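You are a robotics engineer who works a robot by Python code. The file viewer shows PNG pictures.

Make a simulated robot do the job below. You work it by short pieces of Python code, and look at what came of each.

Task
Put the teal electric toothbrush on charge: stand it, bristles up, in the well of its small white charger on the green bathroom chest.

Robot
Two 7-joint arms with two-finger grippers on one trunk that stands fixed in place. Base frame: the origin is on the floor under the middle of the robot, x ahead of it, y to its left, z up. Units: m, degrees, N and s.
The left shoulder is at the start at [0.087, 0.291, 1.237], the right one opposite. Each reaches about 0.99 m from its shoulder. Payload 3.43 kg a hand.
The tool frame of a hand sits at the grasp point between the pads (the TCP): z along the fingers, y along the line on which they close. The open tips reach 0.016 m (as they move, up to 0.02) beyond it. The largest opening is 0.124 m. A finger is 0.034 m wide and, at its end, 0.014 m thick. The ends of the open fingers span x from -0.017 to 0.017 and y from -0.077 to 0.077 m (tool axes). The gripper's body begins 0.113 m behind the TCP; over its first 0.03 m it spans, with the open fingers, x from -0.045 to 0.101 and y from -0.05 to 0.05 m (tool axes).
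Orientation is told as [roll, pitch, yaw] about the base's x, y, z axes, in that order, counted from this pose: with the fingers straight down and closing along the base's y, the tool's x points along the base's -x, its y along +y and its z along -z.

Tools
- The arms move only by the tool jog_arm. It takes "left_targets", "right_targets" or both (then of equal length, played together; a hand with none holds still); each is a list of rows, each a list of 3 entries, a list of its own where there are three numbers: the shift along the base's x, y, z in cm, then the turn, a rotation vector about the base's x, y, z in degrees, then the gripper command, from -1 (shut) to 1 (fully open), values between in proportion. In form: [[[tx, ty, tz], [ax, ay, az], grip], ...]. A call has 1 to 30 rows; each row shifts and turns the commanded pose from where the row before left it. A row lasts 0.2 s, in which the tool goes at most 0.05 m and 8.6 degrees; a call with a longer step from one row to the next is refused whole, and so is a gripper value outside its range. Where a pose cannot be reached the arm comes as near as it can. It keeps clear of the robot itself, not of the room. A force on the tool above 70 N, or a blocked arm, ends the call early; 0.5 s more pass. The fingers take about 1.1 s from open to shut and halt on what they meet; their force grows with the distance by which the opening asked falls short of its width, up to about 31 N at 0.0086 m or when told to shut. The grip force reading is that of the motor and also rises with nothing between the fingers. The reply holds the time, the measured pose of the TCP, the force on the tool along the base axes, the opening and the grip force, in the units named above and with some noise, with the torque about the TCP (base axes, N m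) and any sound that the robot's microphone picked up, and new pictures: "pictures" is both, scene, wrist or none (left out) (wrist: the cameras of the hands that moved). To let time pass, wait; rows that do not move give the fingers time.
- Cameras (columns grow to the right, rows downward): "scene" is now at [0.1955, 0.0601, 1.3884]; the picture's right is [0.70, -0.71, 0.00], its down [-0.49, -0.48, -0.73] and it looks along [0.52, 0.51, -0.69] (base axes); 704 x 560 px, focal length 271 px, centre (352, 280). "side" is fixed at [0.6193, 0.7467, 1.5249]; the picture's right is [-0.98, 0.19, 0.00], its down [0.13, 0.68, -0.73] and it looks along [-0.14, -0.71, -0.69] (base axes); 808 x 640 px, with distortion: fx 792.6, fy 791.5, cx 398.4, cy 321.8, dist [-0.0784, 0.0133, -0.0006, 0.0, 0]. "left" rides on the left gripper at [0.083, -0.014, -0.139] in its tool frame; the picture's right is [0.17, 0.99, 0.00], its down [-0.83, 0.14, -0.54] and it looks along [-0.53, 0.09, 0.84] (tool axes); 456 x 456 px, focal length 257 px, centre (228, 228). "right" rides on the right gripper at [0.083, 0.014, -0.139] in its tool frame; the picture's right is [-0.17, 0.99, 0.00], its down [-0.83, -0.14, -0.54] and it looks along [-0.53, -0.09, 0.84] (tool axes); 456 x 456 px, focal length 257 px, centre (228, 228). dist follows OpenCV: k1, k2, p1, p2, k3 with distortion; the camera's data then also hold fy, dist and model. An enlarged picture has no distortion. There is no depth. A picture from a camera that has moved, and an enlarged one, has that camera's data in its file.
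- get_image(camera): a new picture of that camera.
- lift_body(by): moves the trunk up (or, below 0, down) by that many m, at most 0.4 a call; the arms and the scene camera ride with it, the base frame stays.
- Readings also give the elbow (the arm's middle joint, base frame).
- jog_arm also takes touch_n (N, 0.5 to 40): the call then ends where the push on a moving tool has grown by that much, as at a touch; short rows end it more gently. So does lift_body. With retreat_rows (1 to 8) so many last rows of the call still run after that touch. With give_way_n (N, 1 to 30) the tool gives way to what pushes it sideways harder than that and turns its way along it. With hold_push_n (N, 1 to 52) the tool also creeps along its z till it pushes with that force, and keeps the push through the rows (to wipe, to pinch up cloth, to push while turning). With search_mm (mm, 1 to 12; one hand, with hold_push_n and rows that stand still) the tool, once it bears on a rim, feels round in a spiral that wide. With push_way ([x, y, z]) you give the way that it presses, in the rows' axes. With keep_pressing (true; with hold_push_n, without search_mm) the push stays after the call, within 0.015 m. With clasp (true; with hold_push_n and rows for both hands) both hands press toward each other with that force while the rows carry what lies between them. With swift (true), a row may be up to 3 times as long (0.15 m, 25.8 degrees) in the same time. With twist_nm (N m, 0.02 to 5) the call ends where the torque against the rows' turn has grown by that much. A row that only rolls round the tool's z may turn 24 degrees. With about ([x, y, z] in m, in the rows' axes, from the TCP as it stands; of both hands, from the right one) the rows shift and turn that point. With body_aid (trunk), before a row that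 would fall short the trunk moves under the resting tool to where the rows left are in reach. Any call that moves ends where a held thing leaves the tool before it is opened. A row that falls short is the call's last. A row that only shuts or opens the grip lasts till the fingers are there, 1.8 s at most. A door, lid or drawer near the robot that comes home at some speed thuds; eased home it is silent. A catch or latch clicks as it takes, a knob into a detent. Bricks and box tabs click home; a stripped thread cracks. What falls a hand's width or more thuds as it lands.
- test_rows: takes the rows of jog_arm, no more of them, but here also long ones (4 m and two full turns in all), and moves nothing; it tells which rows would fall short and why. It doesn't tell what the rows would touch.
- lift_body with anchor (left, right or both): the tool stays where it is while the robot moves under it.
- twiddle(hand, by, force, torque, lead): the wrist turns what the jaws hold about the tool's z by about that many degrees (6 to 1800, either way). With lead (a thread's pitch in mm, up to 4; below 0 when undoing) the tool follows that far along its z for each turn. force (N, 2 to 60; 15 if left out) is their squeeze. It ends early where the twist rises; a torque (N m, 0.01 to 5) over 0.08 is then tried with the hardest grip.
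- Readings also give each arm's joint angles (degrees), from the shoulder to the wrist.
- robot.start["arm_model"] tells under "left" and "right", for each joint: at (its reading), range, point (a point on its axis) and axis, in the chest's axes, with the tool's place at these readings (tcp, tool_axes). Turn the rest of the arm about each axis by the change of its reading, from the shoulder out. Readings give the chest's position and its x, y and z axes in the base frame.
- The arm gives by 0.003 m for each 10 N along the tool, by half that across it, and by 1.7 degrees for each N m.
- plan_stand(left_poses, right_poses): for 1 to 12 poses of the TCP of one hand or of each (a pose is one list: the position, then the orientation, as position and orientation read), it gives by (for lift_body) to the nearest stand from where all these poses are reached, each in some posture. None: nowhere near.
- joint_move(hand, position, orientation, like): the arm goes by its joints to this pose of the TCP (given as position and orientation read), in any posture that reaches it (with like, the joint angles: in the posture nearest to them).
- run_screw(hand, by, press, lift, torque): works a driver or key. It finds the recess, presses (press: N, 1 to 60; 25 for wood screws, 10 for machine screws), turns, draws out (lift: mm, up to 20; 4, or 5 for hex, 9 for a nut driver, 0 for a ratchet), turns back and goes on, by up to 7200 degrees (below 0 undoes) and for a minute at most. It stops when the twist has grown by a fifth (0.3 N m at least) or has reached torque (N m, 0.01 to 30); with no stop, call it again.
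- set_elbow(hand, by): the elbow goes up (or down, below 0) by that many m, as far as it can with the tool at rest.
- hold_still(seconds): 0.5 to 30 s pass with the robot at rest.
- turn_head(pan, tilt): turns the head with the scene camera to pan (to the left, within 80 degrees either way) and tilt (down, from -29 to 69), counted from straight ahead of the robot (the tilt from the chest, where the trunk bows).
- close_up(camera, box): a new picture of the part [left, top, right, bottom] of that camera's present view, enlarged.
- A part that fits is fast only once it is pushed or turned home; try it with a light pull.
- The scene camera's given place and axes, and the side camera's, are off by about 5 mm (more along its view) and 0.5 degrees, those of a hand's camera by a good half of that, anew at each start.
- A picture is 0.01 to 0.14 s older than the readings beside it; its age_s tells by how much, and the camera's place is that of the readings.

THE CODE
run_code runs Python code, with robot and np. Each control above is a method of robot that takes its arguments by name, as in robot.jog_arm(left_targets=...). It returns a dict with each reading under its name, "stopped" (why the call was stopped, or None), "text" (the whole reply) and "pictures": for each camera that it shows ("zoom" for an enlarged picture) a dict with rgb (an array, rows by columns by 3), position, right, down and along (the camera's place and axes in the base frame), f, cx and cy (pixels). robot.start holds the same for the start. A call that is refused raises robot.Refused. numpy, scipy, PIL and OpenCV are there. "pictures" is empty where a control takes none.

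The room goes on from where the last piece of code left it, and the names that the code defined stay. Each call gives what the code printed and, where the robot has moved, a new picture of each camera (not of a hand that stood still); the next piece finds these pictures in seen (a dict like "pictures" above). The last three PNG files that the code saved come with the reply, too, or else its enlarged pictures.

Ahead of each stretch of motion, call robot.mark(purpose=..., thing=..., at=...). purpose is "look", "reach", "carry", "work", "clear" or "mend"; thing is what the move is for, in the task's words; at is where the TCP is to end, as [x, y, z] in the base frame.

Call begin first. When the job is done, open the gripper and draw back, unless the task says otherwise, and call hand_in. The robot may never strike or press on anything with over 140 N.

Request:
begin()

```text
The code runs in /workdir/runs/start0.
time_s: 0.0
left_position: [0.3972, 0.4869, 1.0592]
left_orientation: [0.0, 0.0, 0.0]
left_contact_force: [-0.5, 0.7, -0.1]
left_wrist_torque: [-0.01, -0.01, -0.01]
left_finger_gap: 0.1238
left_grasp_force: 0.0
left_joint angles: [20.0, 116.6, 20.6, 127.9, -79.1, 25.1, 137.9]
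left_elbow: [0.1514, 0.6291, 1.4098]
right_position: [0.4314, 0.0404, 1.1488]
right_orientation: [0.1, -0.1, 0.0]
right_contact_force: [-0.8, -0.8, -0.1]
right_wrist_torque: [0.0, 0.01, -0.02]
right_finger_gap: 0.1241
right_grasp_force: 0.0
right_joint angles: [157.7, -2.1, -89.7, 97.0, -83.6, 35.9, -168.7]
right_elbow: [0.3961, -0.243, 1.4654]
trunk travel left (down, up): [-0.392, 0.199]
chest position: [0.0708, -0.0001, 1.2464]
chest axes: [[0.8547, 0.0, -0.5192], [0.0, 1.0, 0.0], [0.5192, 0.0, 0.8547]]
head pan, tilt: [44.8, 43.4]
at 0 s; pictures: scene, right, left, side
```

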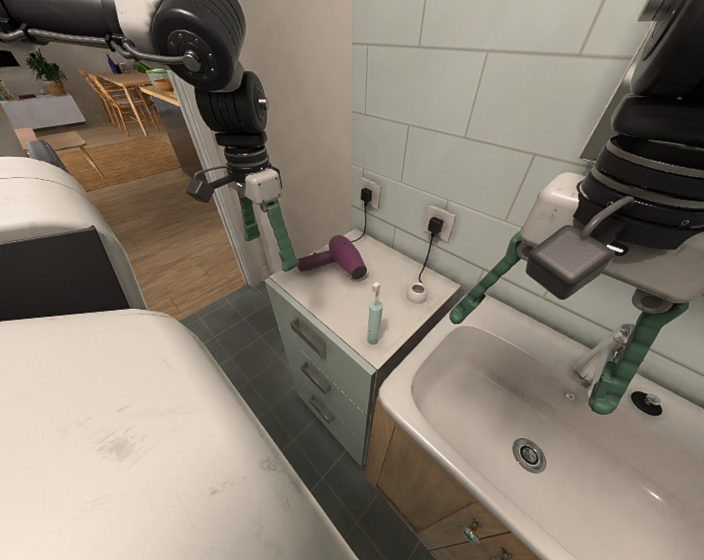

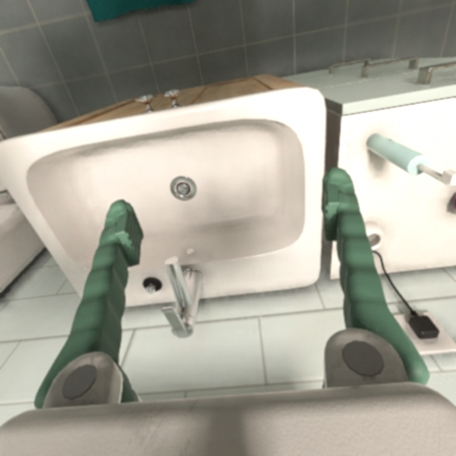

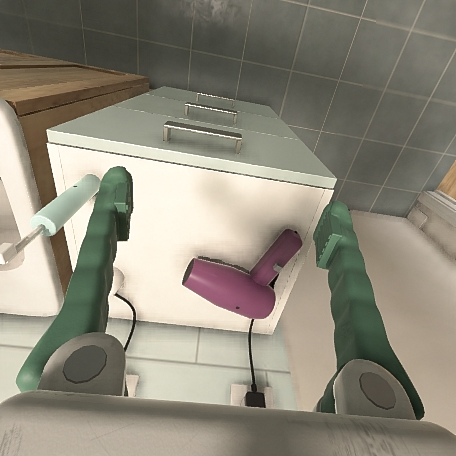

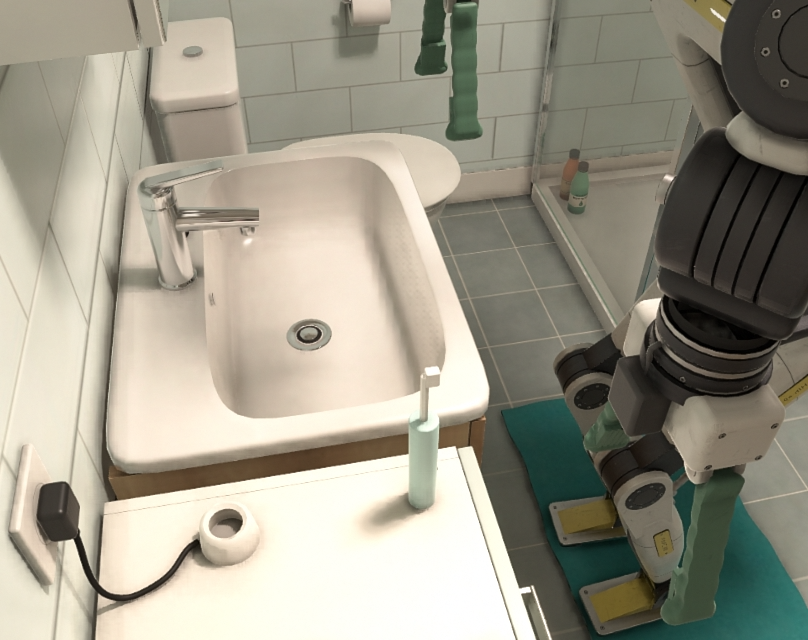

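```python
from PIL import Image
import json
print(robot.start.keys())
print(robot.start['arm_model'])
P=robot.start['pictures']
for k,v in P.items():
    print(k,{a:b for a,b in v.items() if a!='rgb'})
Z={}
def zoom(cam,box,name):
    r=robot.close_up(camera=cam,box=box)
    z=r['pictures']['zoom']
    Z[name]=z
    Image.fromarray(z['rgb']).save(name+'.png')
    print(name,z['rgb'].shape,{a:b for a,b in z.items() if a!='rgb'})
    return z
zoom('side',[340,355,510,525],'side_brush')
zoom('side',[165,470,300,605],'side_ch')
zoom('scene',[340,250,450,360],'scene_both')
```

```text
dict_keys(['stopped', 'text', 'time_s', 'left_position', 'left_orientation', 'left_contact_force', 'left_wrist_torque', 'left_finger_gap', 'left_grasp_force', 'left_joint angles', 'left_elbow', 'right_position', 'right_orientation', 'right_contact_force', 'right_wrist_torque', 'right_finger_gap', 'right_grasp_force', 'right_joint angles', 'right_elbow', 'trunk travel left (down, up)', 'chest position', 'chest axes', 'head pan, tilt', 'pictures', 'arm_model'])
{'left': {'at': [20.03, 116.64, 20.59, 127.93, -79.11, 25.08, 137.86], 'range': [[-66.0, 170.0], [-23.0, 147.0], [-147.0, 147.0], [2.0, 144.0], [-84.0, 84.0], [-115.0, 115.0], [-172.0, 172.0]], 'point': [[0.02, 0.216, 0.0], [0.02, 0.291, 0.0], [0.0023, 0.3942, 0.0486], [-0.0143, 0.6298, 0.1819], [0.1904, 0.4641, 0.2671], [0.2497, 0.487, 0.2181], [0.2782, 0.487, 0.1711]], 'axis': [[0.0, -1.0, 0.0], [0.9395, 0.0, 0.3425], [0.1536, -0.8938, -0.4213], [0.617, 0.4198, -0.6656], [-0.3533, -0.608, -0.711], [-0.574, 0.741, -0.3485], [-0.5193, -0.0003, 0.8546]], 'slides': [False, False, False, False, False, False, False], 'tcp': [0.3769, 0.487, 0.0087], 'tool_axes': [[-0.8546, -0.0008, -0.5193], [-0.0008, 1.0, -0.0002], [0.5193, 0.0003, -0.8546]]},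 'right': {'at': [157.68, -2.07, -89.71, 97.05, -83.65, 35.86, -168.74], 'range': [[-66.0, 170.0], [-23.0, 147.0], [-147.0, 147.0], [2.0, 144.0], [-84.0, 84.0], [-115.0, 115.0], [-172.0, 172.0]], 'point': [[0.02, -0.2161, 0.0], [0.02, -0.291, 0.0], [0.0638, -0.2868, 0.1067], [0.1654, -0.245, 0.3547], [0.1597, 0.0316, 0.3443], [0.2329, 0.0407, 0.3127], [0.2615, 0.0407, 0.2657]], 'axis': [[0.0, -1.0, 0.0], [0.9251, 0.0, -0.3798], [0.3795, 0.0361, 0.9245], [-0.925, -0.005, 0.3799], [0.3744, 0.1585, 0.9136], [-0.1667, 0.9807, -0.1018], [0.52, -0.0003, -0.8542]], 'slides': [False, False, False, False, False, False, False], 'tcp': [0.3603, 0.0407, 0.1034], 'tool_axes': [[-0.8542, 0.0, -0.52], [0.0001, 1.0, -0.0003], [0.52, -0.0003, -0.8542]]}}
scene {'position': array([0.1955, 0.0601, 1.3884]), 'right': array([ 0.7047, -0.7095,  0.    ]), 'down': array([-0.4871, -0.4838, -0.7271]), 'along': array([ 0.5159,  0.5124, -0.6865]), 'f': 271.0, 'cx': 352.0, 'cy': 280.0, 'age_s': 0.038}
right {'position': array([0.35 , 0.054, 1.288]), 'right': array([ 1.651e-01,  9.863e-01, -5.000e-04]), 'down': array([ 0.83  , -0.1387,  0.5402]), 'along': array([ 0.5328, -0.0895, -0.8415]), 'f': 257.1, 'cx': 228.0, 'cy': 228.0, 'age_s': 0.031}
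left {'position': array([0.3135, 0.4734, 1.1983]), 'right': array([-1.669e-01,  9.860e-01,  8.000e-04]), 'down': array([0.8305, 0.1401, 0.5393]), 'along': array([ 0.5315,  0.0907, -0.8422]), 'f': 257.1, 'cx': 228.0, 'cy': 228.0, 'age_s': 0.036}
side {'position': array([0.6193, 0.7467, 1.5249]), 'right': array([-0.9808,  0.1948,  0.    ]), 'down': array([ 0.1341,  0.675 , -0.7256]), 'along': array([-0.1414, -0.7117, -0.6881]), 'f': 792.6, 'cx': 398.4, 'cy': 321.8, 'fy': 791.5, 'dist': array([-0.0784,  0.0133, -0.0006,  0.    ,  0.    ]), 'model': 'radial', 'age_s': 0.033}
side_brush (641, 808, 3) {'position': array([0.6193, 0.7467, 1.5249]), 'right': array([-0.9808,  0.1948,  0.    ]), 'down': array([ 0.1341,  0.675 , -0.7256]), 'along': array([-0.1414, -0.7117, -0.6881]), 'f': 2959.9, 'cx': 303.7, 'cy': -124.3, 'age_s': 0.033}
side_ch (641, 808, 3) {'position': array([0.6193, 0.7467, 1.5249]), 'right': array([-0.9808,  0.1948,  0.    ]), 'down': array([ 0.1341,  0.675 , -0.7256]), 'along': array([-0.1414, -0.7117, -0.6881]), 'f': 3639.6, 'cx': 1175.9, 'cy': -684.4, 'age_s': 0.033}
scene_both (560, 704, 3) {'position': array([0.1955, 0.0601, 1.3884]), 'right': array([ 0.7047, -0.7095,  0.    ]), 'down': array([-0.4871, -0.4838, -0.7271]), 'along': array([ 0.5159,  0.5124, -0.6865]), 'f': 1379.9, 'cx': 133.1, 'cy': 152.7, 'age_s': 0.038}
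at 0 s; pictures: side_brush.png, side_ch.png, scene_both.png
```

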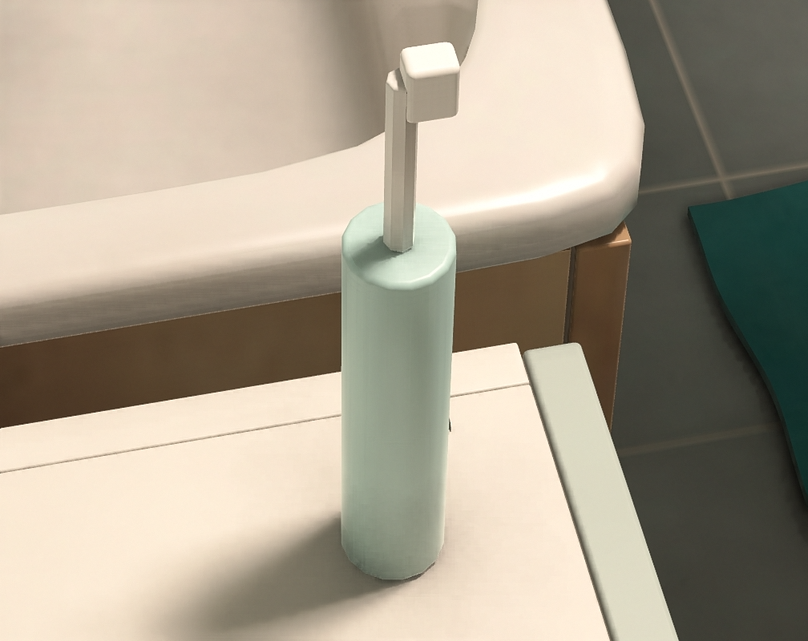

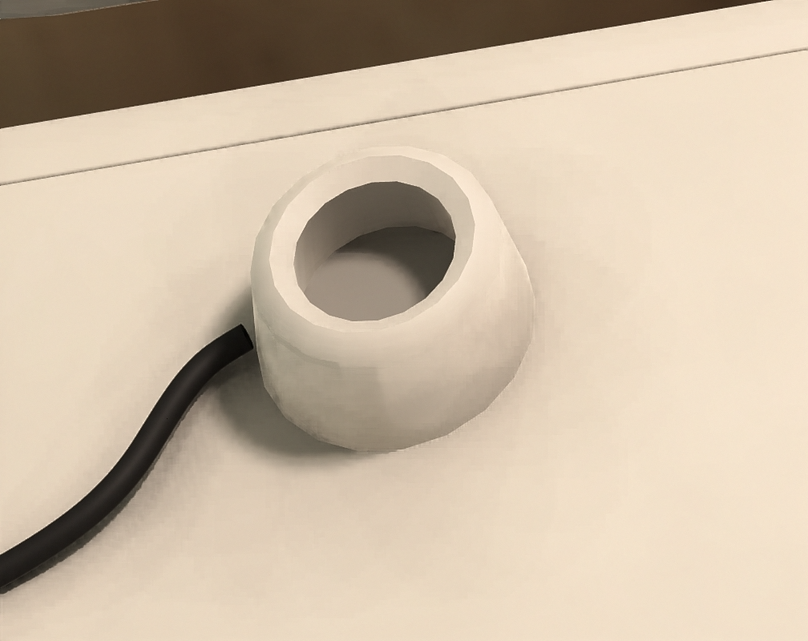

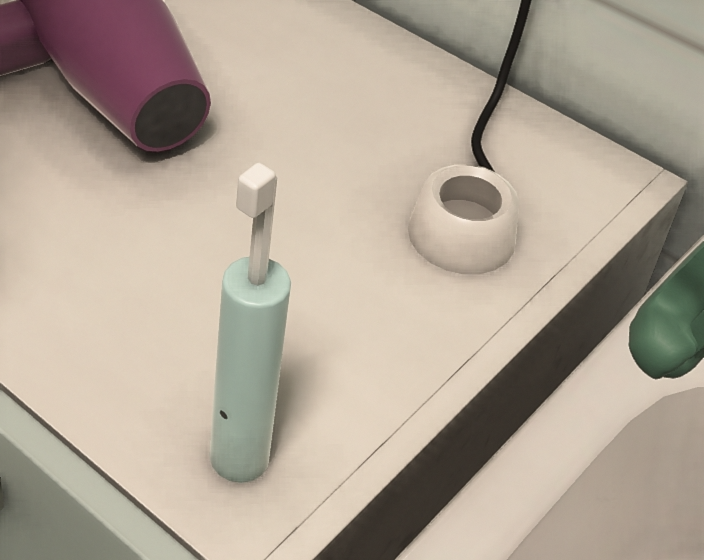

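```python
def ray(c,u,v):
    d=c['along']+c['right']*(u-c['cx'])/c['f']+c['down']*(v-c['cy'])/c.get('fy',c['f'])
    return np.array(c['position']),d/np.linalg.norm(d)
def tri(*obs):
    A=np.zeros((3,3));b=np.zeros(3);R=[]
    for c,u,v in obs:
        o,d=ray(c,u,v);M=np.eye(3)-np.outer(d,d);A+=M;b+=M@o;R.append((o,M))
    p=np.linalg.solve(A,b)
    return p.round(4),[round(float(np.linalg.norm(M@(p-o))),4) for o,M in R]
def proj(c,p):
    q=np.array(p)-c['position'];z=q@c['along']
    return np.stack([c['cx']+c['f']*(q@c['right'])/z,c['cy']+c.get('fy',c['f'])*(q@c['down'])/z],-1)
def onz(c,u,v,z):
    o,d=ray(c,u,v);return o+d*(z-o[2])/d[2]
print('well top',tri((Z['side_ch'],372.5,243),(Z['scene_both'],470.5,194)))
print('well inner',tri((Z['side_ch'],375,251),(Z['scene_both'],470.5,198)))
print('body top',tri((Z['side_brush'],399,244),(Z['scene_both'],257,279)))
print('head top',tri((Z['side_brush'],431,58),(Z['scene_both'],257,175)))
print('base',tri((Z['side_brush'],393,537),(Z['scene_both'],240,458)))
zoom('right',[340,100,456,270],'r0')
zoom('left',[0,150,140,300],'l0')
zoom('scene',[395,270,440,315],'scene_ch')
```

```text
well top (array([0.7017, 0.3027, 0.8579]), [0.0014, 0.0014])
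well inner (array([0.7018, 0.3024, 0.8547]), [0.0012, 0.0012])
body top (array([0.5041, 0.2925, 0.955 ]), [0.001, 0.001])
head top (array([0.4978, 0.292 , 1.0204]), [0.0012, 0.0012])
base (array([0.5029, 0.2918, 0.8271]), [0.0009, 0.0009])
r0 (456, 456, 3) {'position': array([0.35 , 0.054, 1.288]), 'right': array([ 1.651e-01,  9.863e-01, -5.000e-04]), 'down': array([ 0.83  , -0.1387,  0.5402]), 'along': array([ 0.5328, -0.0895, -0.8415]), 'f': 689.7, 'cx': -155.6, 'cy': 343.3, 'age_s': 0.031}
l0 (456, 456, 3) {'position': array([0.3135, 0.4734, 1.1983]), 'right': array([-1.669e-01,  9.860e-01,  8.000e-04]), 'down': array([0.8305, 0.1401, 0.5393]), 'along': array([ 0.5315,  0.0907, -0.8422]), 'f': 781.7, 'cx': 693.1, 'cy': 237.1, 'age_s': 0.036}
scene_ch (560, 704, 3) {'position': array([0.1955, 0.0601, 1.3884]), 'right': array([ 0.7047, -0.7095,  0.    ]), 'down': array([-0.4871, -0.4838, -0.7271]), 'along': array([ 0.5159,  0.5124, -0.6865]), 'f': 3373.1, 'cx': -463.1, 'cy': 124.4, 'age_s': 0.038}
at 0 s; pictures: r0.png, l0.png, scene_ch.png
```

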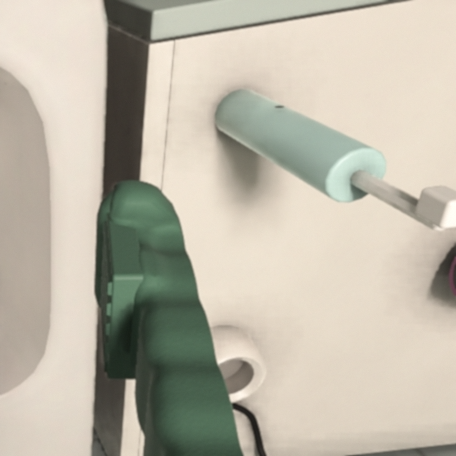

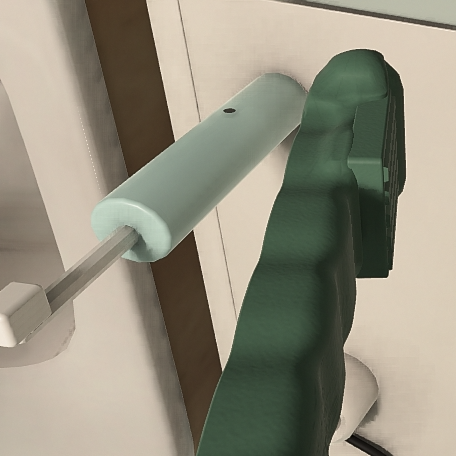

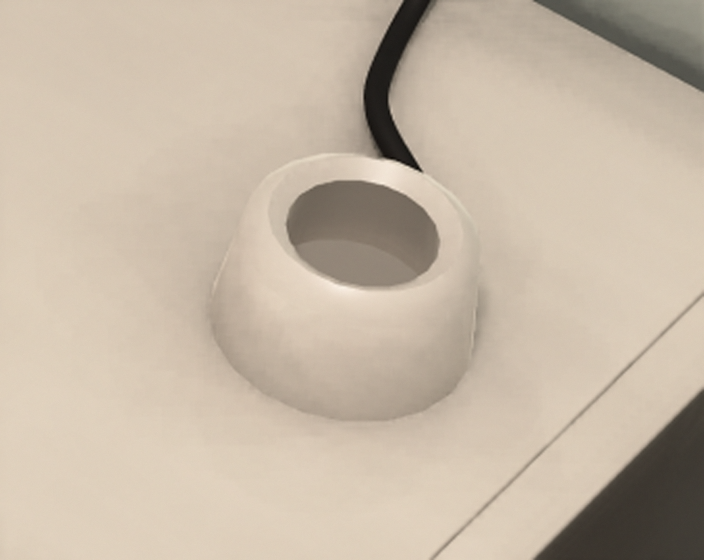

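```python
print('body top all',tri((Z['side_brush'],399,244),(Z['scene_both'],257,279),(Z['r0'],357,178),(Z['l0'],130,235)))
print('body top wrists',tri((Z['r0'],357,178),(Z['l0'],130,235)))
print('led',tri((Z['scene_both'],223.5,414),(Z['r0'],279.5,106),(Z['l0'],229.5,111)), tri((Z['r0'],279.5,106),(Z['l0'],229.5,111)),tri((Z['scene_both'],223.5,414),(Z['side_brush'],449,426)))
def depth(c,p): return (np.array(p)-c['position'])@c['along']
c=Z['side_brush']; print('dia top',115*depth(c,[.504,.2925,.955])/c['f'],'dia bottom',103*depth(c,[.503,.292,.83])/c['f'])
c=Z['side_ch']
for z,pts in [(0.8547,[(294,268),(456,238),(388,181),(358,322),(318,209),(437,287),(440,200),(312,305)]),(0.858,[(271,268),(475,228),(385,155),(355,332),(300,196),(450,293)])]:
    Q=np.array([onz(c,u,v,z) for u,v in pts])
    A=np.c_[2*Q[:,:2],np.ones(len(Q))];s=np.linalg.lstsq(A,(Q[:,:2]**2).sum(1),rcond=None)[0]
    print(s[:2],2*np.sqrt(s[2]+s[0]**2+s[1]**2))
# well floor
p=onz(c,388,181,0.8547)
for dz in [0.01,0.012,0.014,0.016,0.018]: print(dz,proj(c,p-[0,0,dz]))
# wall, corners
print('back right corner',onz(Z['scene_both'],686,181,0.827))
S=P['scene']
for n,uv in dict(fl=(266,281),fr=(377,369),br=(461,286),bl=(356,230)).items(): print(n,onz(S,*uv,0.827))
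print('plug',tri((S,435,225),(P['side'],55,512)))
print('dryer nozzle',tri((S,360,273),(P['left'],187,272)))
print('sink corner',tri((S,385,392),(P['side'],483,400)))
print('tap',tri((S,625,332),(P['side'],150,187)))
```

```text
body top all (array([0.5053, 0.291 , 0.9521]), [0.0015, 0.0032, 0.0039, 0.002])
body top wrists (array([0.5078, 0.2896, 0.9485]), [0.0017, 0.0017])
led (array([0.4904, 0.2919, 0.871 ]), [0.003, 0.0031, 0.002]) (array([0.4915, 0.2901, 0.8687]), [0.0018, 0.0018]) (array([0.4887, 0.2925, 0.8757]), [0.001, 0.001])
dia top 0.028428717608702997 dia bottom 0.028472649920605428
[0.70276076 0.30120984] 0.03391515043324894
[0.70244465 0.30148892] 0.042413654220012385
0.01 [395.07528744 206.91631742]
0.012 [396.44075271 212.06923665]
0.014 [397.80145061 217.20416503]
0.016 [399.15740606 222.32119662]
0.018 [400.50864381 227.42042481]
back right corner [0.82642017 0.23473979 0.827     ]
fl [0.43211397 0.65944896 0.827     ]
fr [0.45089604 0.23487539 0.827     ]
br [0.82558304 0.23294526 0.827     ]
bl [0.82176949 0.66097744 0.827     ]
plug (array([0.8152, 0.3527, 0.9874]), [0.0011, 0.0011])
dryer nozzle (array([0.6251, 0.4545, 0.8653]), [0.0005, 0.0005])
sink corner (array([0.4132, 0.186 , 0.8451]), [0.003, 0.003])
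tap (array([ 0.7515, -0.0865,  0.9891]), [0.0056, 0.0056])
at 0 s; pictures: none, as the robot has not moved
```

```python
rows=[[[10.7,-19.6,0],[0,0,0],1],[[0,0,-13],[0,0,0],1],[[0,0,6],[0,0,0],1],[[19.8,1.1,0],[0,0,0],1],[[0,0,-5],[0,0,0],1],[[0,0,12],[0,0,0],1],[[-15,5,0],[0,0,0],1]]
r=robot.test_rows(left_targets=rows);print(r['text'])
# mirror cabinet
for n,uv in dict(a=(582,160),b=(641,40)).items():
    o,d=ray(S,*uv)
    for x in (0.70,0.75,0.83): print(n,o+d*(x-o[0])/d[0])
for n,uv in dict(a=(166,44),b=(0,66),c=(138,48)).items():
    o,d=ray(P['side'],*uv)
    for x in (0.70,0.75,0.83): print('side',n,o+d*(x-o[0])/d[0])
```

```text
left hand would fall short: row 4, 5, 6, 7 (row 4: joint 2, 5 at its end (1 is at the shoulder); short by 0.071 m and 0.0 degrees; another posture of the arm reaches the last pose; with body_aid the robot looks for a place from which the rows are in reach)
a [0.7        0.10732596 1.25008885]
a [0.75       0.11200643 1.2363811 ]
a [0.83       0.11949518 1.21444871]
b [0.7        0.11481263 1.37575657]
b [0.75       0.1202351  1.37450351]
b [0.83       0.12891103 1.37249861]
side a [ 0.7        -0.07215984  1.17200359]
side a [ 0.75       -0.57950794  0.9533565 ]
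side a [ 0.83       -1.39126491  0.60352116]
side b [0.7        0.47763902 1.4061516 ]
side b [0.75       0.31093458 1.33257763]
side b [0.83       0.04420746 1.21485927]
side c [0.7        0.14092128 1.26252981]
side c [ 0.75       -0.23440631  1.09997083]
side c [ 0.83       -0.83493045  0.83987647]
at 0 s; pictures: scene, side
```

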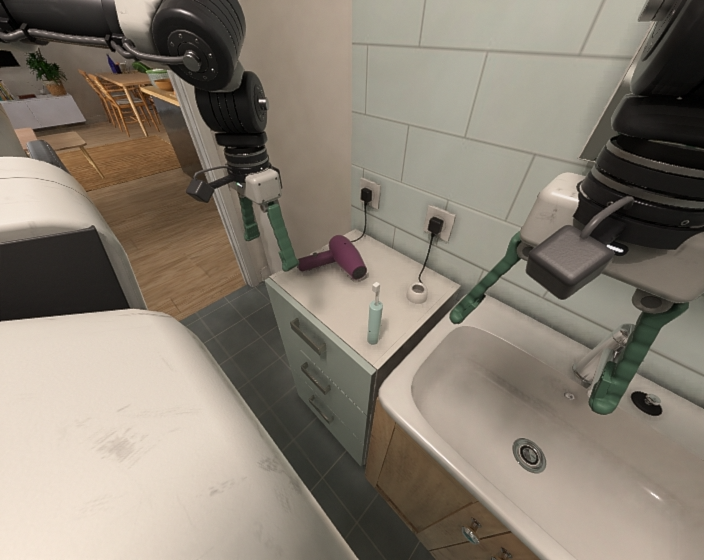

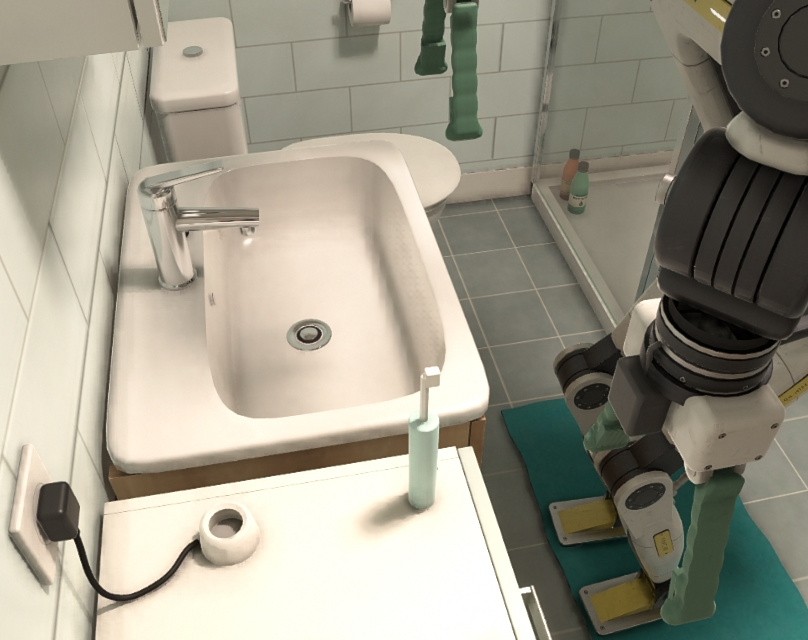

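```python
from scipy.spatial.transform import Rotation as Rot
for yaw in (0,-20,-40):
  for pitch in (-20,-30,-45,-60):
    rv=Rot.from_euler('xyz',[0,pitch,yaw],degrees=True).as_rotvec(degrees=True).tolist()
    rows=[[[5.7,-19.6,-8],rv,1],[[5,0,-5.5],[0,0,0],1],[[0,0,6],[0,0,0],1],[[19.8,1.1,0],[0,0,0],1],[[0,0,-5.5],[0,0,0],1],[[-7,0,7],[0,0,0],1],[[-10,5,3],[0,0,0],1]]
    r=robot.test_rows(left_targets=rows);print(yaw,pitch,r['text'])
print(r.keys())
```

```text
0 -20 left hand would fall short: row 1, 2, 3 (row 1: joint 2, 4, 7 at its end (1 is at the shoulder); short by 0.05 m and 5.0 degrees; another posture of the arm reaches the last pose; with body_aid the robot looks for a place from which the rows are in reach)
0 -30 left hand would fall short: row 1, 2, 3, 4 (row 1: joint 2, 4 at its end (1 is at the shoulder); short by 0.109 m and 15.0 degrees; another posture of the arm reaches the last pose; with body_aid the robot looks for a place from which the rows are in reach)
0 -45 left hand would fall short: row 1, 2, 3, 4, 7 (row 1: joint 4 at its end (1 is at the shoulder); short by 0.145 m and 29.0 degrees; the last pose is in reach with the trunk moved by 0.05 m; with body_aid the robot looks for a place from which the rows are in reach)
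0 -60 left hand would fall short: row 1, 2, 3, 4, 7 (row 1: joint 4 at its end (1 is at the shoulder); short by 0.161 m and 43.0 degrees; the last pose is in reach with the trunk moved by 0.1 m; with body_aid the robot looks for a place from which the rows are in reach)
-20 -20 every row is in reach
-20 -30 left hand would fall short: row 1, 2 (row 1: joint 4 at its end (1 is at the shoulder); short by 0.098 m and 16.0 degrees; another posture of the arm reaches the last pose; with body_aid the robot looks for a place from which the rows are in reach)
-20 -45 left hand would fall short: row 1, 2, 3 (row 1: joint 4 at its end (1 is at the shoulder); short by 0.134 m and 30.0 degrees; another posture of the arm reaches the last pose; with body_aid the robot looks for a place from which the rows are in reach)
-20 -60 left hand would fall short: row 1, 2, 3, 4 (row 1: joint 4 at its end (1 is at the shoulder); short by 0.152 m and 43.0 degrees; another posture of the arm reaches the last pose; with body_aid the robot looks for a place from which the rows are in reach)
-40 -20 every row is in reach
-40 -30 left hand would fall short: row 1 (row 1: joint 2, 4 at its end (1 is at the shoulder); short by 0.024 m and 6.0 degrees; another posture of the arm reaches the last pose; with body_aid the robot looks for a place from which the rows are in reach)
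-40 -45 left hand would fall short: row 1, 2 (row 1: joint 4 at its end (1 is at the shoulder); short by 0.109 m and 30.0 degrees; another posture of the arm reaches the last pose; with body_aid the robot looks for a place from which the rows are in reach)
-40 -60 left hand would fall short: row 1, 2 (row 1: joint 4 at its end (1 is at the shoulder); short by 0.132 m and 42.0 degrees; another posture of the arm reaches the last pose; with body_aid the robot looks for a place from which the rows are in reach)
dict_keys(['stopped', 'text', 'left hand would fall short', 'pictures'])
at 0 s; pictures: scene, side
```

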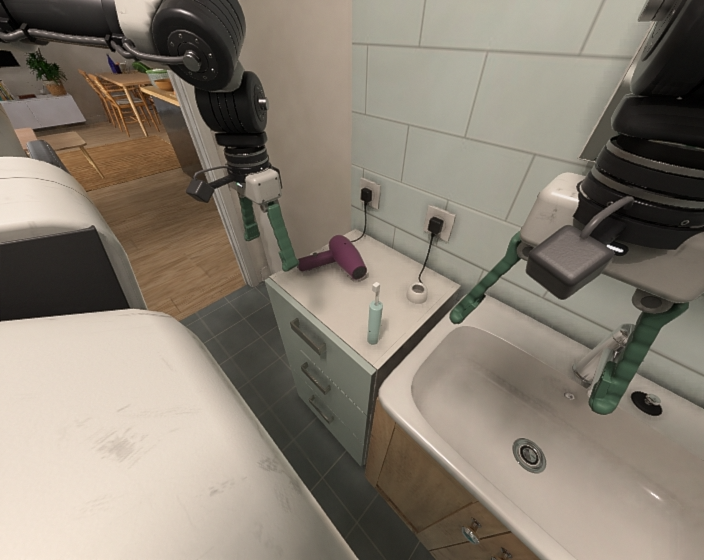

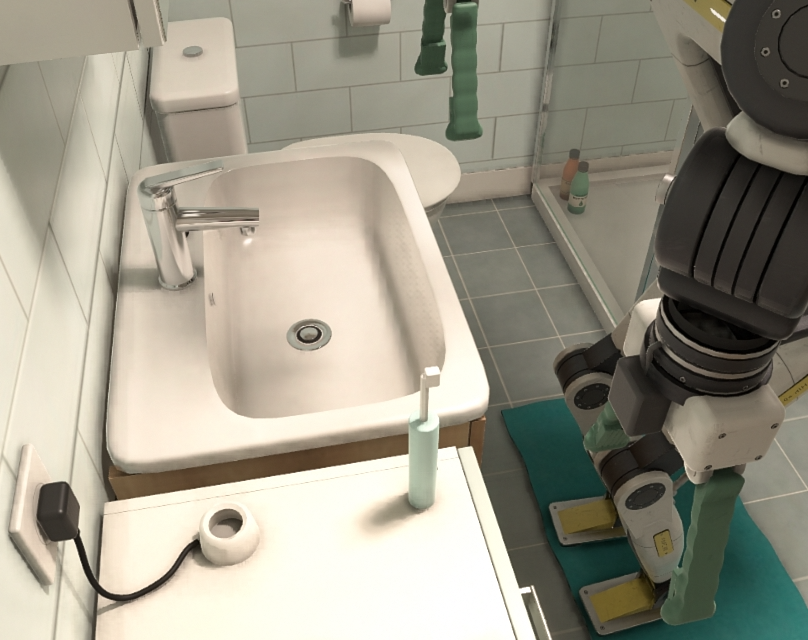

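```python
from scipy.spatial.transform import Slerp
from scipy.interpolate import CubicSpline, PchipInterpolator
def RR(e): return Rot.from_euler('xyz',e,degrees=True)
def torows(p0,R0,poses):
    rows=[];p=np.array(p0,float);R=R0
    for q,Q,g in poses:
        rows.append([((np.array(q)-p)*100).round(4).tolist(),(Q*R.inv()).as_rotvec(degrees=True).round(4).tolist(),float(g)])
        p=np.array(q,float);R=Q
    return rows
p0=np.array(robot.start['left_position']);R0=RR(robot.start['left_orientation'])
G=np.array([0.505,0.291,0.925]);W=np.array([0.702,0.302,0.935])
for yaw,pitch,yaw2 in [(-60,-30,-20),(-50,-30,-20),(-40,-25,-40),(-40,-25,-20),(-45,-30,-45),(-60,-40,-30),(-30,-20,-30),(-35,-25,-35)]:
    Rg=RR([0,pitch,yaw]);Rw=RR([0,pitch,yaw2])
    a=Rg.apply([0,0,-1]);b=Rw.apply([0,0,-1])
    poses=[(G-0.09*a,Rg,.3),(G,Rg,.3),(G+[0,0,.06],Rg,-1),(W+[0,0,.05],Rw,-1),(W+[0.02,0,.05],Rw,-1),(W+[0.02,0,-.01],Rw,-1),(W-0.12*b,Rw,0.3),(W-0.12*b+[-.08,.05,.03],Rw,.3)]
    r=robot.test_rows(left_targets=torows(p0,R0,poses));print(yaw,pitch,yaw2,r['text'])
```

```text
-60 -30 -20 every row is in reach
-50 -30 -20 every row is in reach
-40 -25 -40 every row is in reach
-40 -25 -20 every row is in reach
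-45 -30 -45 every row is in reach
-60 -40 -30 every row is in reach
-30 -20 -30 every row is in reach
-35 -25 -35 every row is in reach
at 0 s; pictures: scene, side
```

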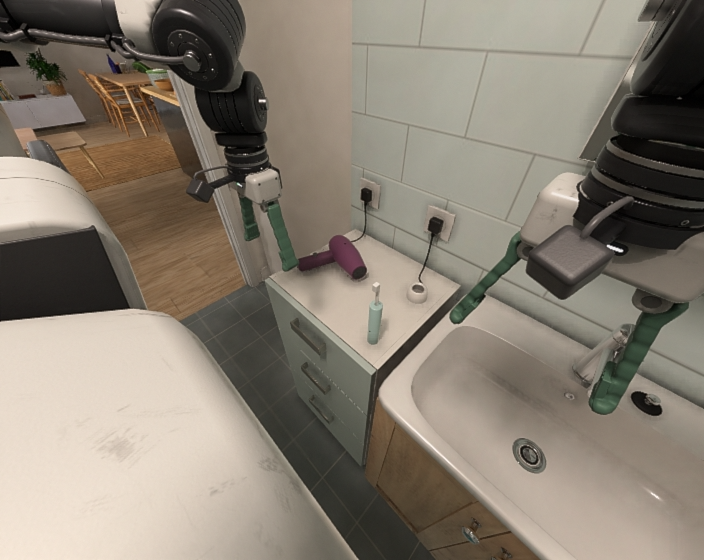

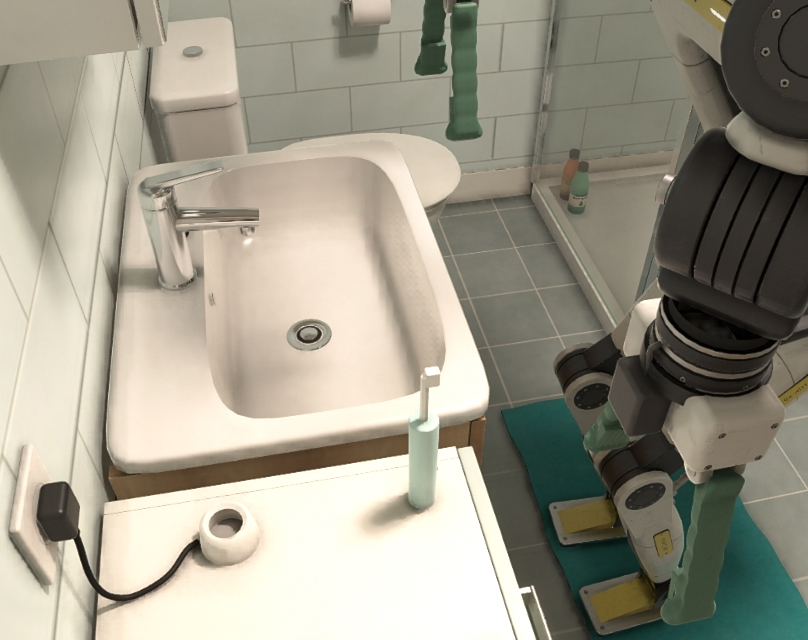

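```python
def ease(t): return t*t*(3-2*t)
def bez(pts,t):
    pts=[np.array(p,float) for p in pts]
    while len(pts)>1: pts=[(1-t)*a+t*b for a,b in zip(pts[:-1],pts[1:])]
    return pts[0]
def path(pts,Ra,Rb,ga,gb,n,rot_end=1.0,rot_start=0.0):
    ts=np.linspace(0,1,400);Q=np.array([bez(pts,t) for t in ts]);s=np.r_[0,np.cumsum(np.linalg.norm(np.diff(Q,axis=0),axis=1))]
    sl=Slerp([0,1],Rot.concatenate([Ra,Rb]));out=[]
    for i in range(1,n+1):
        e=ease(i/n);t=np.interp(e*s[-1],s,ts)
        out.append((bez(pts,t),sl(ease(float(np.clip((i/n-rot_start)/(rot_end-rot_start),0,1)))),ga+(gb-ga)*min(1,i/n/rot_end)))
    return out
Rg=RR([0,-30,-45]);a=Rg.apply([0,0,-1])
pre=G-0.08*a
poses=path([p0,pre-0.05*a+[-0.02,0.02,0],pre],R0,Rg,1,0.25,12,rot_end=0.92)
rows=torows(p0,R0,poses)
print(max(np.linalg.norm(r[0]) for r in rows),max(np.linalg.norm(r[1]) for r in rows))
t=robot.test_rows(left_targets=rows);print(t['text'])
if 'every row' in t['text']:
    robot.mark(purpose='reach',thing='teal electric toothbrush',at=G.tolist())
    r=robot.jog_arm(left_targets=rows,pictures='none');print(r['text'])
    cur=(pre.copy(),Rg)
    zoom('left',[130,120,350,400],'l1')
```

```text
2.474715209877694 7.269031855068459
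every row is in reach
time_s: 2.8
left_position: [0.4761, 0.3185, 0.9929]
left_orientation: [-0.1, -30.0, -45.0]
left_contact_force: [-0.1, 0.1, 0.1]
left_wrist_torque: [0.03, 0.01, 0.01]
left_finger_gap: 0.0776
left_grasp_force: 0.2
left_joint angles: [1.3, 114.8, 23.4, 138.1, -39.5, -1.0, 107.5]
left_elbow: [0.2002, 0.6353, 1.3736]
right_position: [0.4314, 0.0405, 1.1488]
right_orientation: [0.1, -0.1, 0.0]
right_contact_force: [-0.8, 0.2, 1.7]
right_wrist_torque: [0.0, 0.01, 0.01]
right_finger_gap: 0.1241
right_grasp_force: 0.0
right_joint angles: [157.6, -2.1, -89.7, 97.1, -83.6, 35.8, -168.7]
right_elbow: [0.3961, -0.243, 1.4654]
left joints allow a turn about the tool's z of: [280.0, -60.0]
trunk travel left (down, up): [-0.392, 0.199]
chest position: [0.0708, 0.0, 1.2467]
chest axes: [[0.8548, 0.0, -0.5189], [0.0, 1.0, -0.0001], [0.5189, 0.0001, 0.8548]]
head pan, tilt: [44.8, 43.4]
l1 (456, 456, 3) {'position': array([0.3661, 0.4087, 1.0722]), 'right': array([ 0.5978,  0.7974, -0.0822]), 'down': array([ 0.4173, -0.222 ,  0.8813]), 'along': array([ 0.6845, -0.5611, -0.4655]), 'f': 418.8, 'cx': 208.5, 'cy': 175.9, 'age_s': 0.025}
at 3 s; pictures: scene, left, side, l1.png
```

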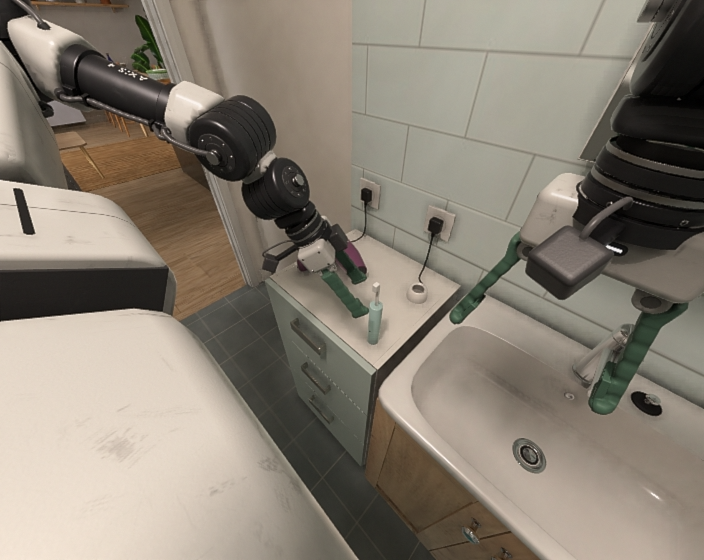

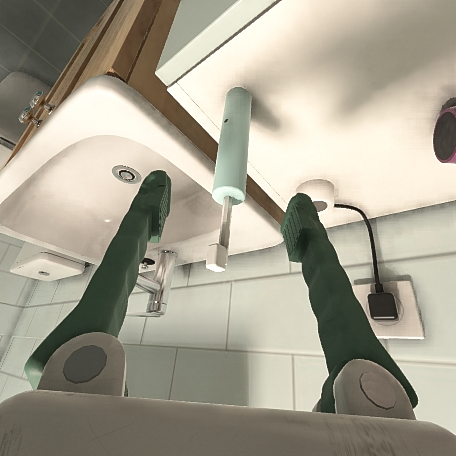

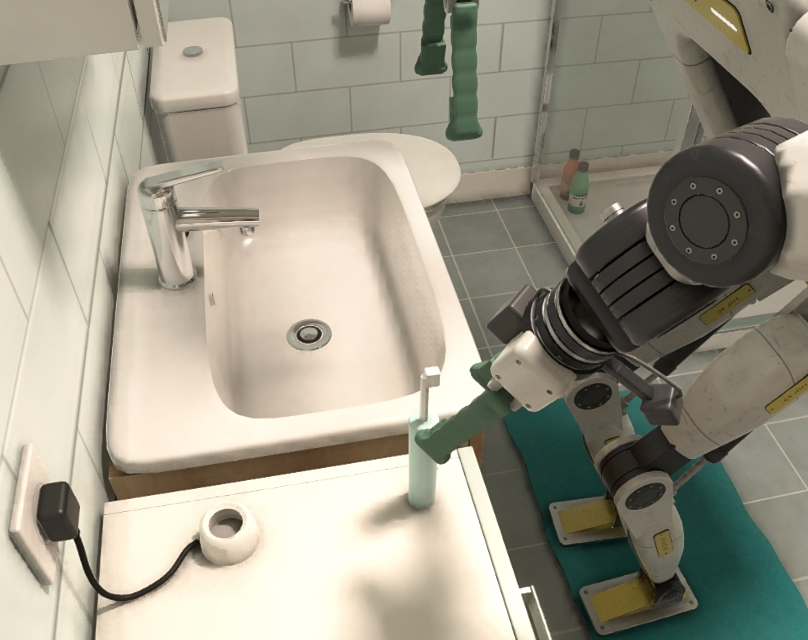

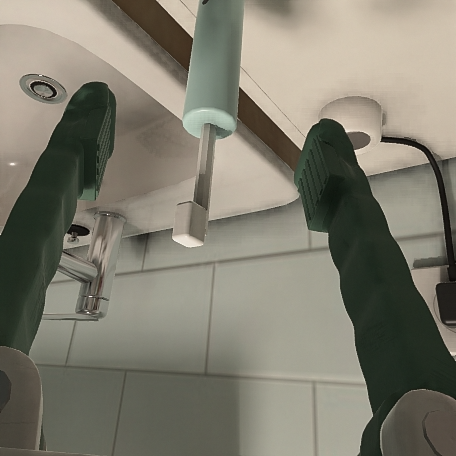

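```python
from PIL import ImageDraw
L1=seen['left']
z=zoom('left',[165,75,305,215],'l1b')
def circ(c,r,n=48):
    t=np.linspace(0,2*np.pi,n);return np.array(c)+np.c_[r*np.cos(t),r*np.sin(t),0*t]
def overlay(c,curves,name,s=2):
    im=Image.fromarray(c['rgb']);im=im.resize((im.width*s,im.height*s),Image.LANCZOS);d=ImageDraw.Draw(im)
    for C in curves: d.line([tuple(x*s) for x in proj(c,C)],fill=(255,0,0),width=1)
    im.save(name+'.png')
overlay(z,[circ([.505,.291,.952],.01425),circ([.505,.291,.826],.01425)],'ov')
print(tri((Z['side_brush'],399,244),(Z['scene_both'],257,279),(Z['r0'],357,178),(Z['l0'],130,235),(Z['l1'],209.5,124)))
print(tri((Z['l0'],130,235),(Z['l1'],209.5,124)))
print(onz(Z['l1'],209.5,124,0.952))
```

```text
l1b (456, 456, 3) {'position': array([0.3661, 0.4087, 1.0722]), 'right': array([ 0.5978,  0.7974, -0.0822]), 'down': array([ 0.4173, -0.222 ,  0.8813]), 'along': array([ 0.6845, -0.5611, -0.4655]), 'f': 837.5, 'cx': 205.2, 'cy': 498.3, 'age_s': 0.025}
(array([0.5054, 0.2915, 0.9503]), [0.0029, 0.0034, 0.004, 0.001, 0.0038])
(array([0.5144, 0.283 , 0.9376]), [0.0011, 0.0011])
[0.49869849 0.29753777 0.952     ]
at 3 s; pictures: l1b.png, ov.png
```

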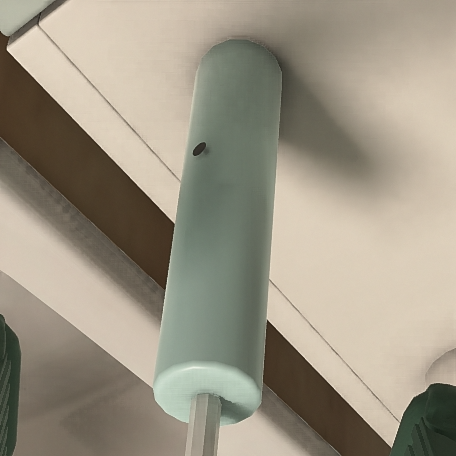

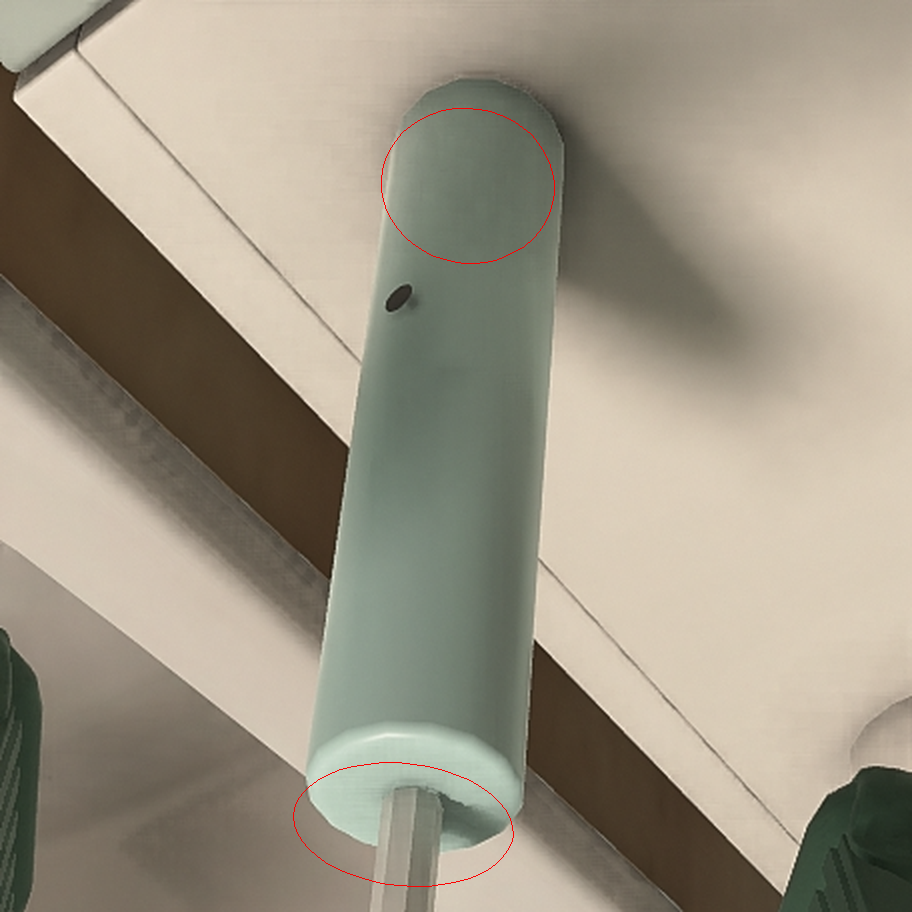

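```python
z1=zoom('left',[125,150,330,280],'l1pads')
Image.fromarray(z1['rgb']).resize((912,912),Image.LANCZOS).save('l1pads.png')
z2=zoom('scene',[335,255,405,385],'scene_f')
z3=zoom('side',[280,300,520,520],'side_f')
```

```text
l1pads (456, 456, 3) {'position': array([0.3661, 0.4087, 1.0722]), 'right': array([ 0.5978,  0.7974, -0.0822]), 'down': array([ 0.4173, -0.222 ,  0.8813]), 'along': array([ 0.6845, -0.5611, -0.4655]), 'f': 572.0, 'cx': 229.1, 'cy': 256.9, 'age_s': 0.025}
scene_f (560, 704, 3) {'position': array([0.1954, 0.0602, 1.3887]), 'right': array([ 7.047e-01, -7.095e-01,  1.000e-04]), 'down': array([-0.4871, -0.4839, -0.7271]), 'along': array([ 0.5159,  0.5124, -0.6866]), 'f': 1167.6, 'cx': 274.5, 'cy': 107.7, 'age_s': 0.026}
side_f (641, 808, 3) {'position': array([0.6193, 0.7467, 1.5249]), 'right': array([-0.9808,  0.1948,  0.    ]), 'down': array([ 0.1341,  0.675 , -0.7256]), 'along': array([-0.1414, -0.7117, -0.6881]), 'f': 2292.1, 'cx': 399.3, 'cy': 63.1, 'age_s': 0.021}
at 3 s; pictures: l1pads.png, scene_f.png, side_f.png
```

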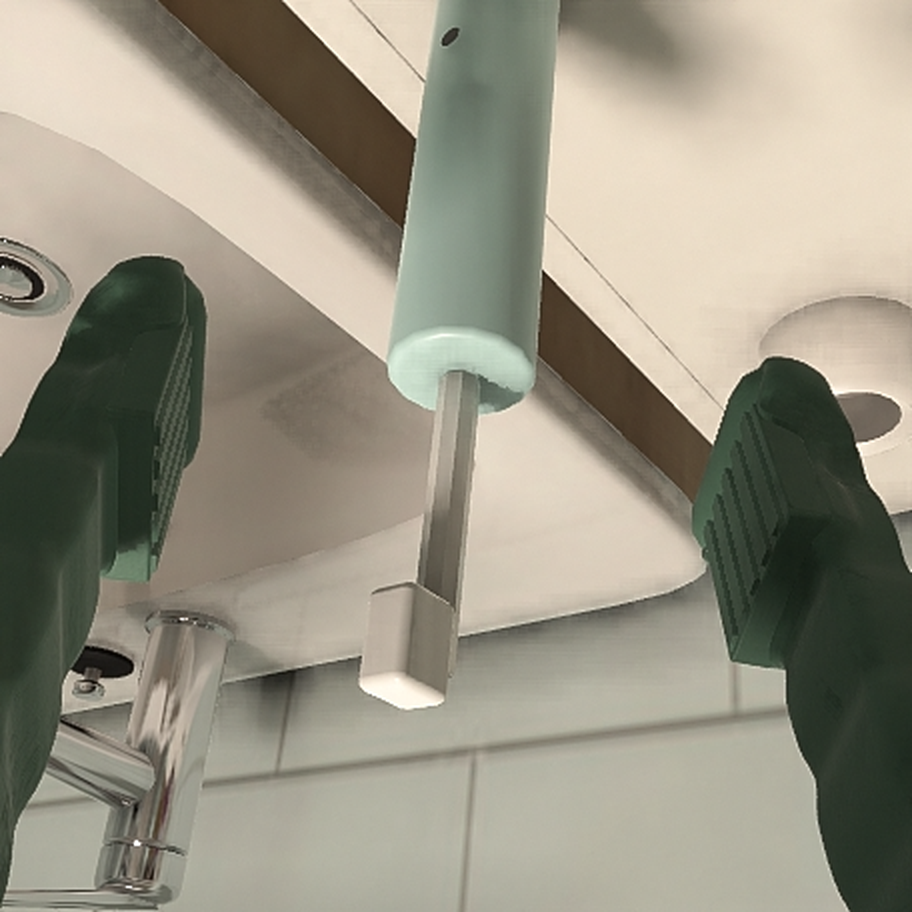

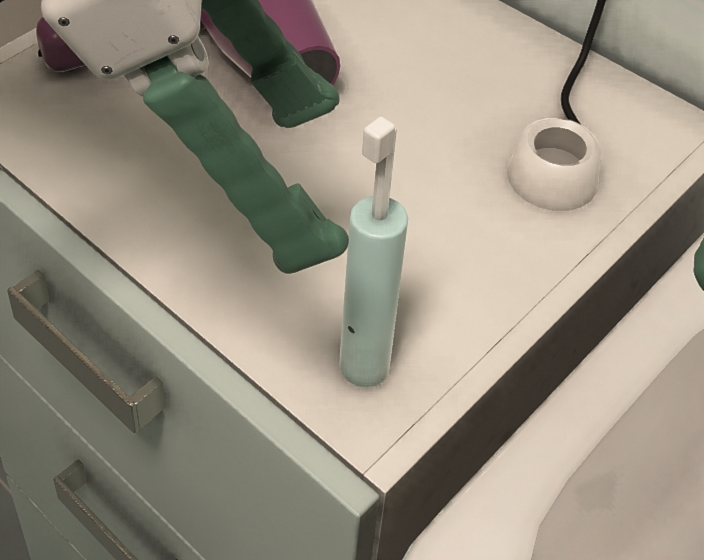

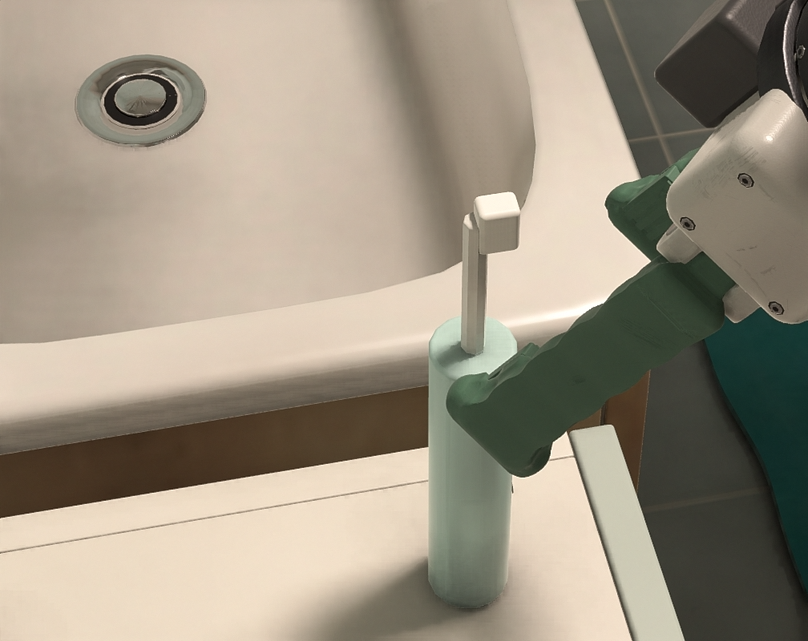

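```python
from scipy.optimize import least_squares
def corr(c,e):
    M=np.array([c['right'],c['down'],c['along']]).T
    M2=M@Rot.from_rotvec(e[3:]).as_matrix()
    d=dict(c);d['position']=np.array(c['position'])+M@e[:3];d['right'],d['down'],d['along']=M2.T;return d
obs=[('led','scene',Z['scene_both'],223.5,414),('led','right',Z['r0'],279.5,106),('led','left',Z['l0'],229.5,111),('led','left',Z['l1b'],199.5,149),('led','side',Z['side_brush'],449,425),
('top','side',Z['side_brush'],399,243),('top','scene',Z['scene_both'],257.5,278),('top','right',Z['r0'],357,178),('top','left',Z['l0'],130,235),('top','left',Z['l1b'],206.5,401),
('head','side',Z['side_brush'],431,58),('head','scene',Z['scene_both'],257,175),('head','left',Z['l1pads'],201.5,345.5),
('drain','side',Z['side_f'],141,98),('drain','scene',P['scene'],529.5,454.5),('drain','right',P['right'],183,188),('drain','left',L1,126.5,174.5),
('corner','side',Z['side_brush'],518,343),('corner','scene',Z['scene_f'],384,492),('corner','left',Z['l1b'],7,49),('corner','right',Z['r0'],149,43),
('well','side',Z['side_ch'],375,251),('well','scene',Z['scene_ch'],363,234)]
names=['led','top','head','drain','corner','well'];cams=['scene','side','left','right']
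tp1=np.array(r['left_position']);tR1=RR(r['left_orientation']);gap1=r['left_finger_gap']
def angres(c,p,u,v): return (proj(c,p)-[u,v])/c['f']*depth(c,p)
def res(x):
    E={k:x[6*i:6*i+6] for i,k in enumerate(cams)};X={k:x[24+3*i:27+3*i] for i,k in enumerate(names)};h=x[42:45];pad=x[45:48]
    o=[]
    for n,k,c,u,v in obs: o+=list(angres(corr(c,E[k]),X[n],u,v)/(0.0015 if n=='drain' else 0.0005))
    for k in cams:
        s=1 if k in('scene','side') else .6
        o+=list(E[k]/(s*np.array([.003,.003,.005,.006,.006,.006])))
    for k,c,sx,sy,u,v in [('scene',Z['scene_f'],1,-1,291,256),('scene',Z['scene_f'],-1,-1,332,240),('scene',Z['scene_f'],1,1,287,113),('scene',Z['scene_f'],-1,1,324,99),('side',Z['side_f'],-1,1,470,400),('side',Z['side_f'],1,1,526,453)]:
        o+=list(angres(corr(c,E[k]),tp1+tR1.apply([-sx*h[0],sy*(gap1/2+h[1]),-h[2]]),u,v)/0.0008)
    o+=list((h-[.01,.0075,.011])/.002)
    for sy,u,v in[(-1,75,290),(1,365,330)]:
        o+=list(angres(corr(Z['l1pads'],E['left']),tp1+tR1.apply([-pad[0],sy*(gap1/2+pad[1]),-pad[2]]),u,v)/0.0004)
    o+=list((pad-[-.01,0.001,-.015])/[.005,.002,.006])
    return np.array(o)
x0=np.r_[np.zeros(24),np.concatenate([tri(*[(c,u,v) for n,k,c,u,v in obs if n==m])[0] for m in names]),.01,.0075,.011,-.01,.001,-.015]
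s=least_squares(res,x0,x_scale=0.001);x=s.x;sd=np.sqrt(np.diag(np.linalg.inv(s.jac.T@s.jac)))
np.set_printoptions(precision=4,suppress=True)
print(s.cost,np.abs(s.fun).max())
E={k:x[6*i:6*i+6] for i,k in enumerate(cams)};print(E)
for i,k in enumerate(names): print(k,x[24+3*i:27+3*i],sd[24+3*i:27+3*i])
print(x[42:])
top=x[27:30].copy();well=x[39:42].copy()
overlay(corr(Z['l1b'],E['left']),[circ(top-[0,0,.002],.0143),circ([top[0],top[1],top[2]-.128],.0143)],'ov')
overlay(corr(Z['side_brush'],E['side']),[circ(top-[0,0,.002],.0143),circ([top[0],top[1],top[2]-.128],.0143)],'ov2',1)
```

```text
9.54371481196537 1.1412753762415169
{'scene': array([ 0.0031,  0.0025,  0.0028, -0.0018,  0.0039,  0.0035]), 'side': array([-0.0013, -0.0003,  0.0021, -0.006 , -0.0028,  0.0022]), 'left': array([-0.0004,  0.0019,  0.0007, -0.0011,  0.0014, -0.001 ]), 'right': array([ 0.0001, -0.0007, -0.0002, -0.0013, -0.0006, -0.0021])}
led [0.4928 0.2904 0.868 ] [0.0007 0.0007 0.0015]
top [0.5084 0.29   0.9484] [0.0007 0.0007 0.0012]
head [0.5016 0.2897 1.0135] [0.0007 0.0007 0.001 ]
drain [ 0.5905 -0.1014  0.6965] [0.0017 0.0028 0.0031]
corner [0.4564 0.2313 0.8174] [0.0006 0.0009 0.0017]
well [0.7078 0.2992 0.8459] [0.0016 0.0011 0.002 ]
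[ 0.0108  0.0076  0.0133 -0.0126  0.0006 -0.0184]
at 3 s; pictures: ov.png, ov2.png
```

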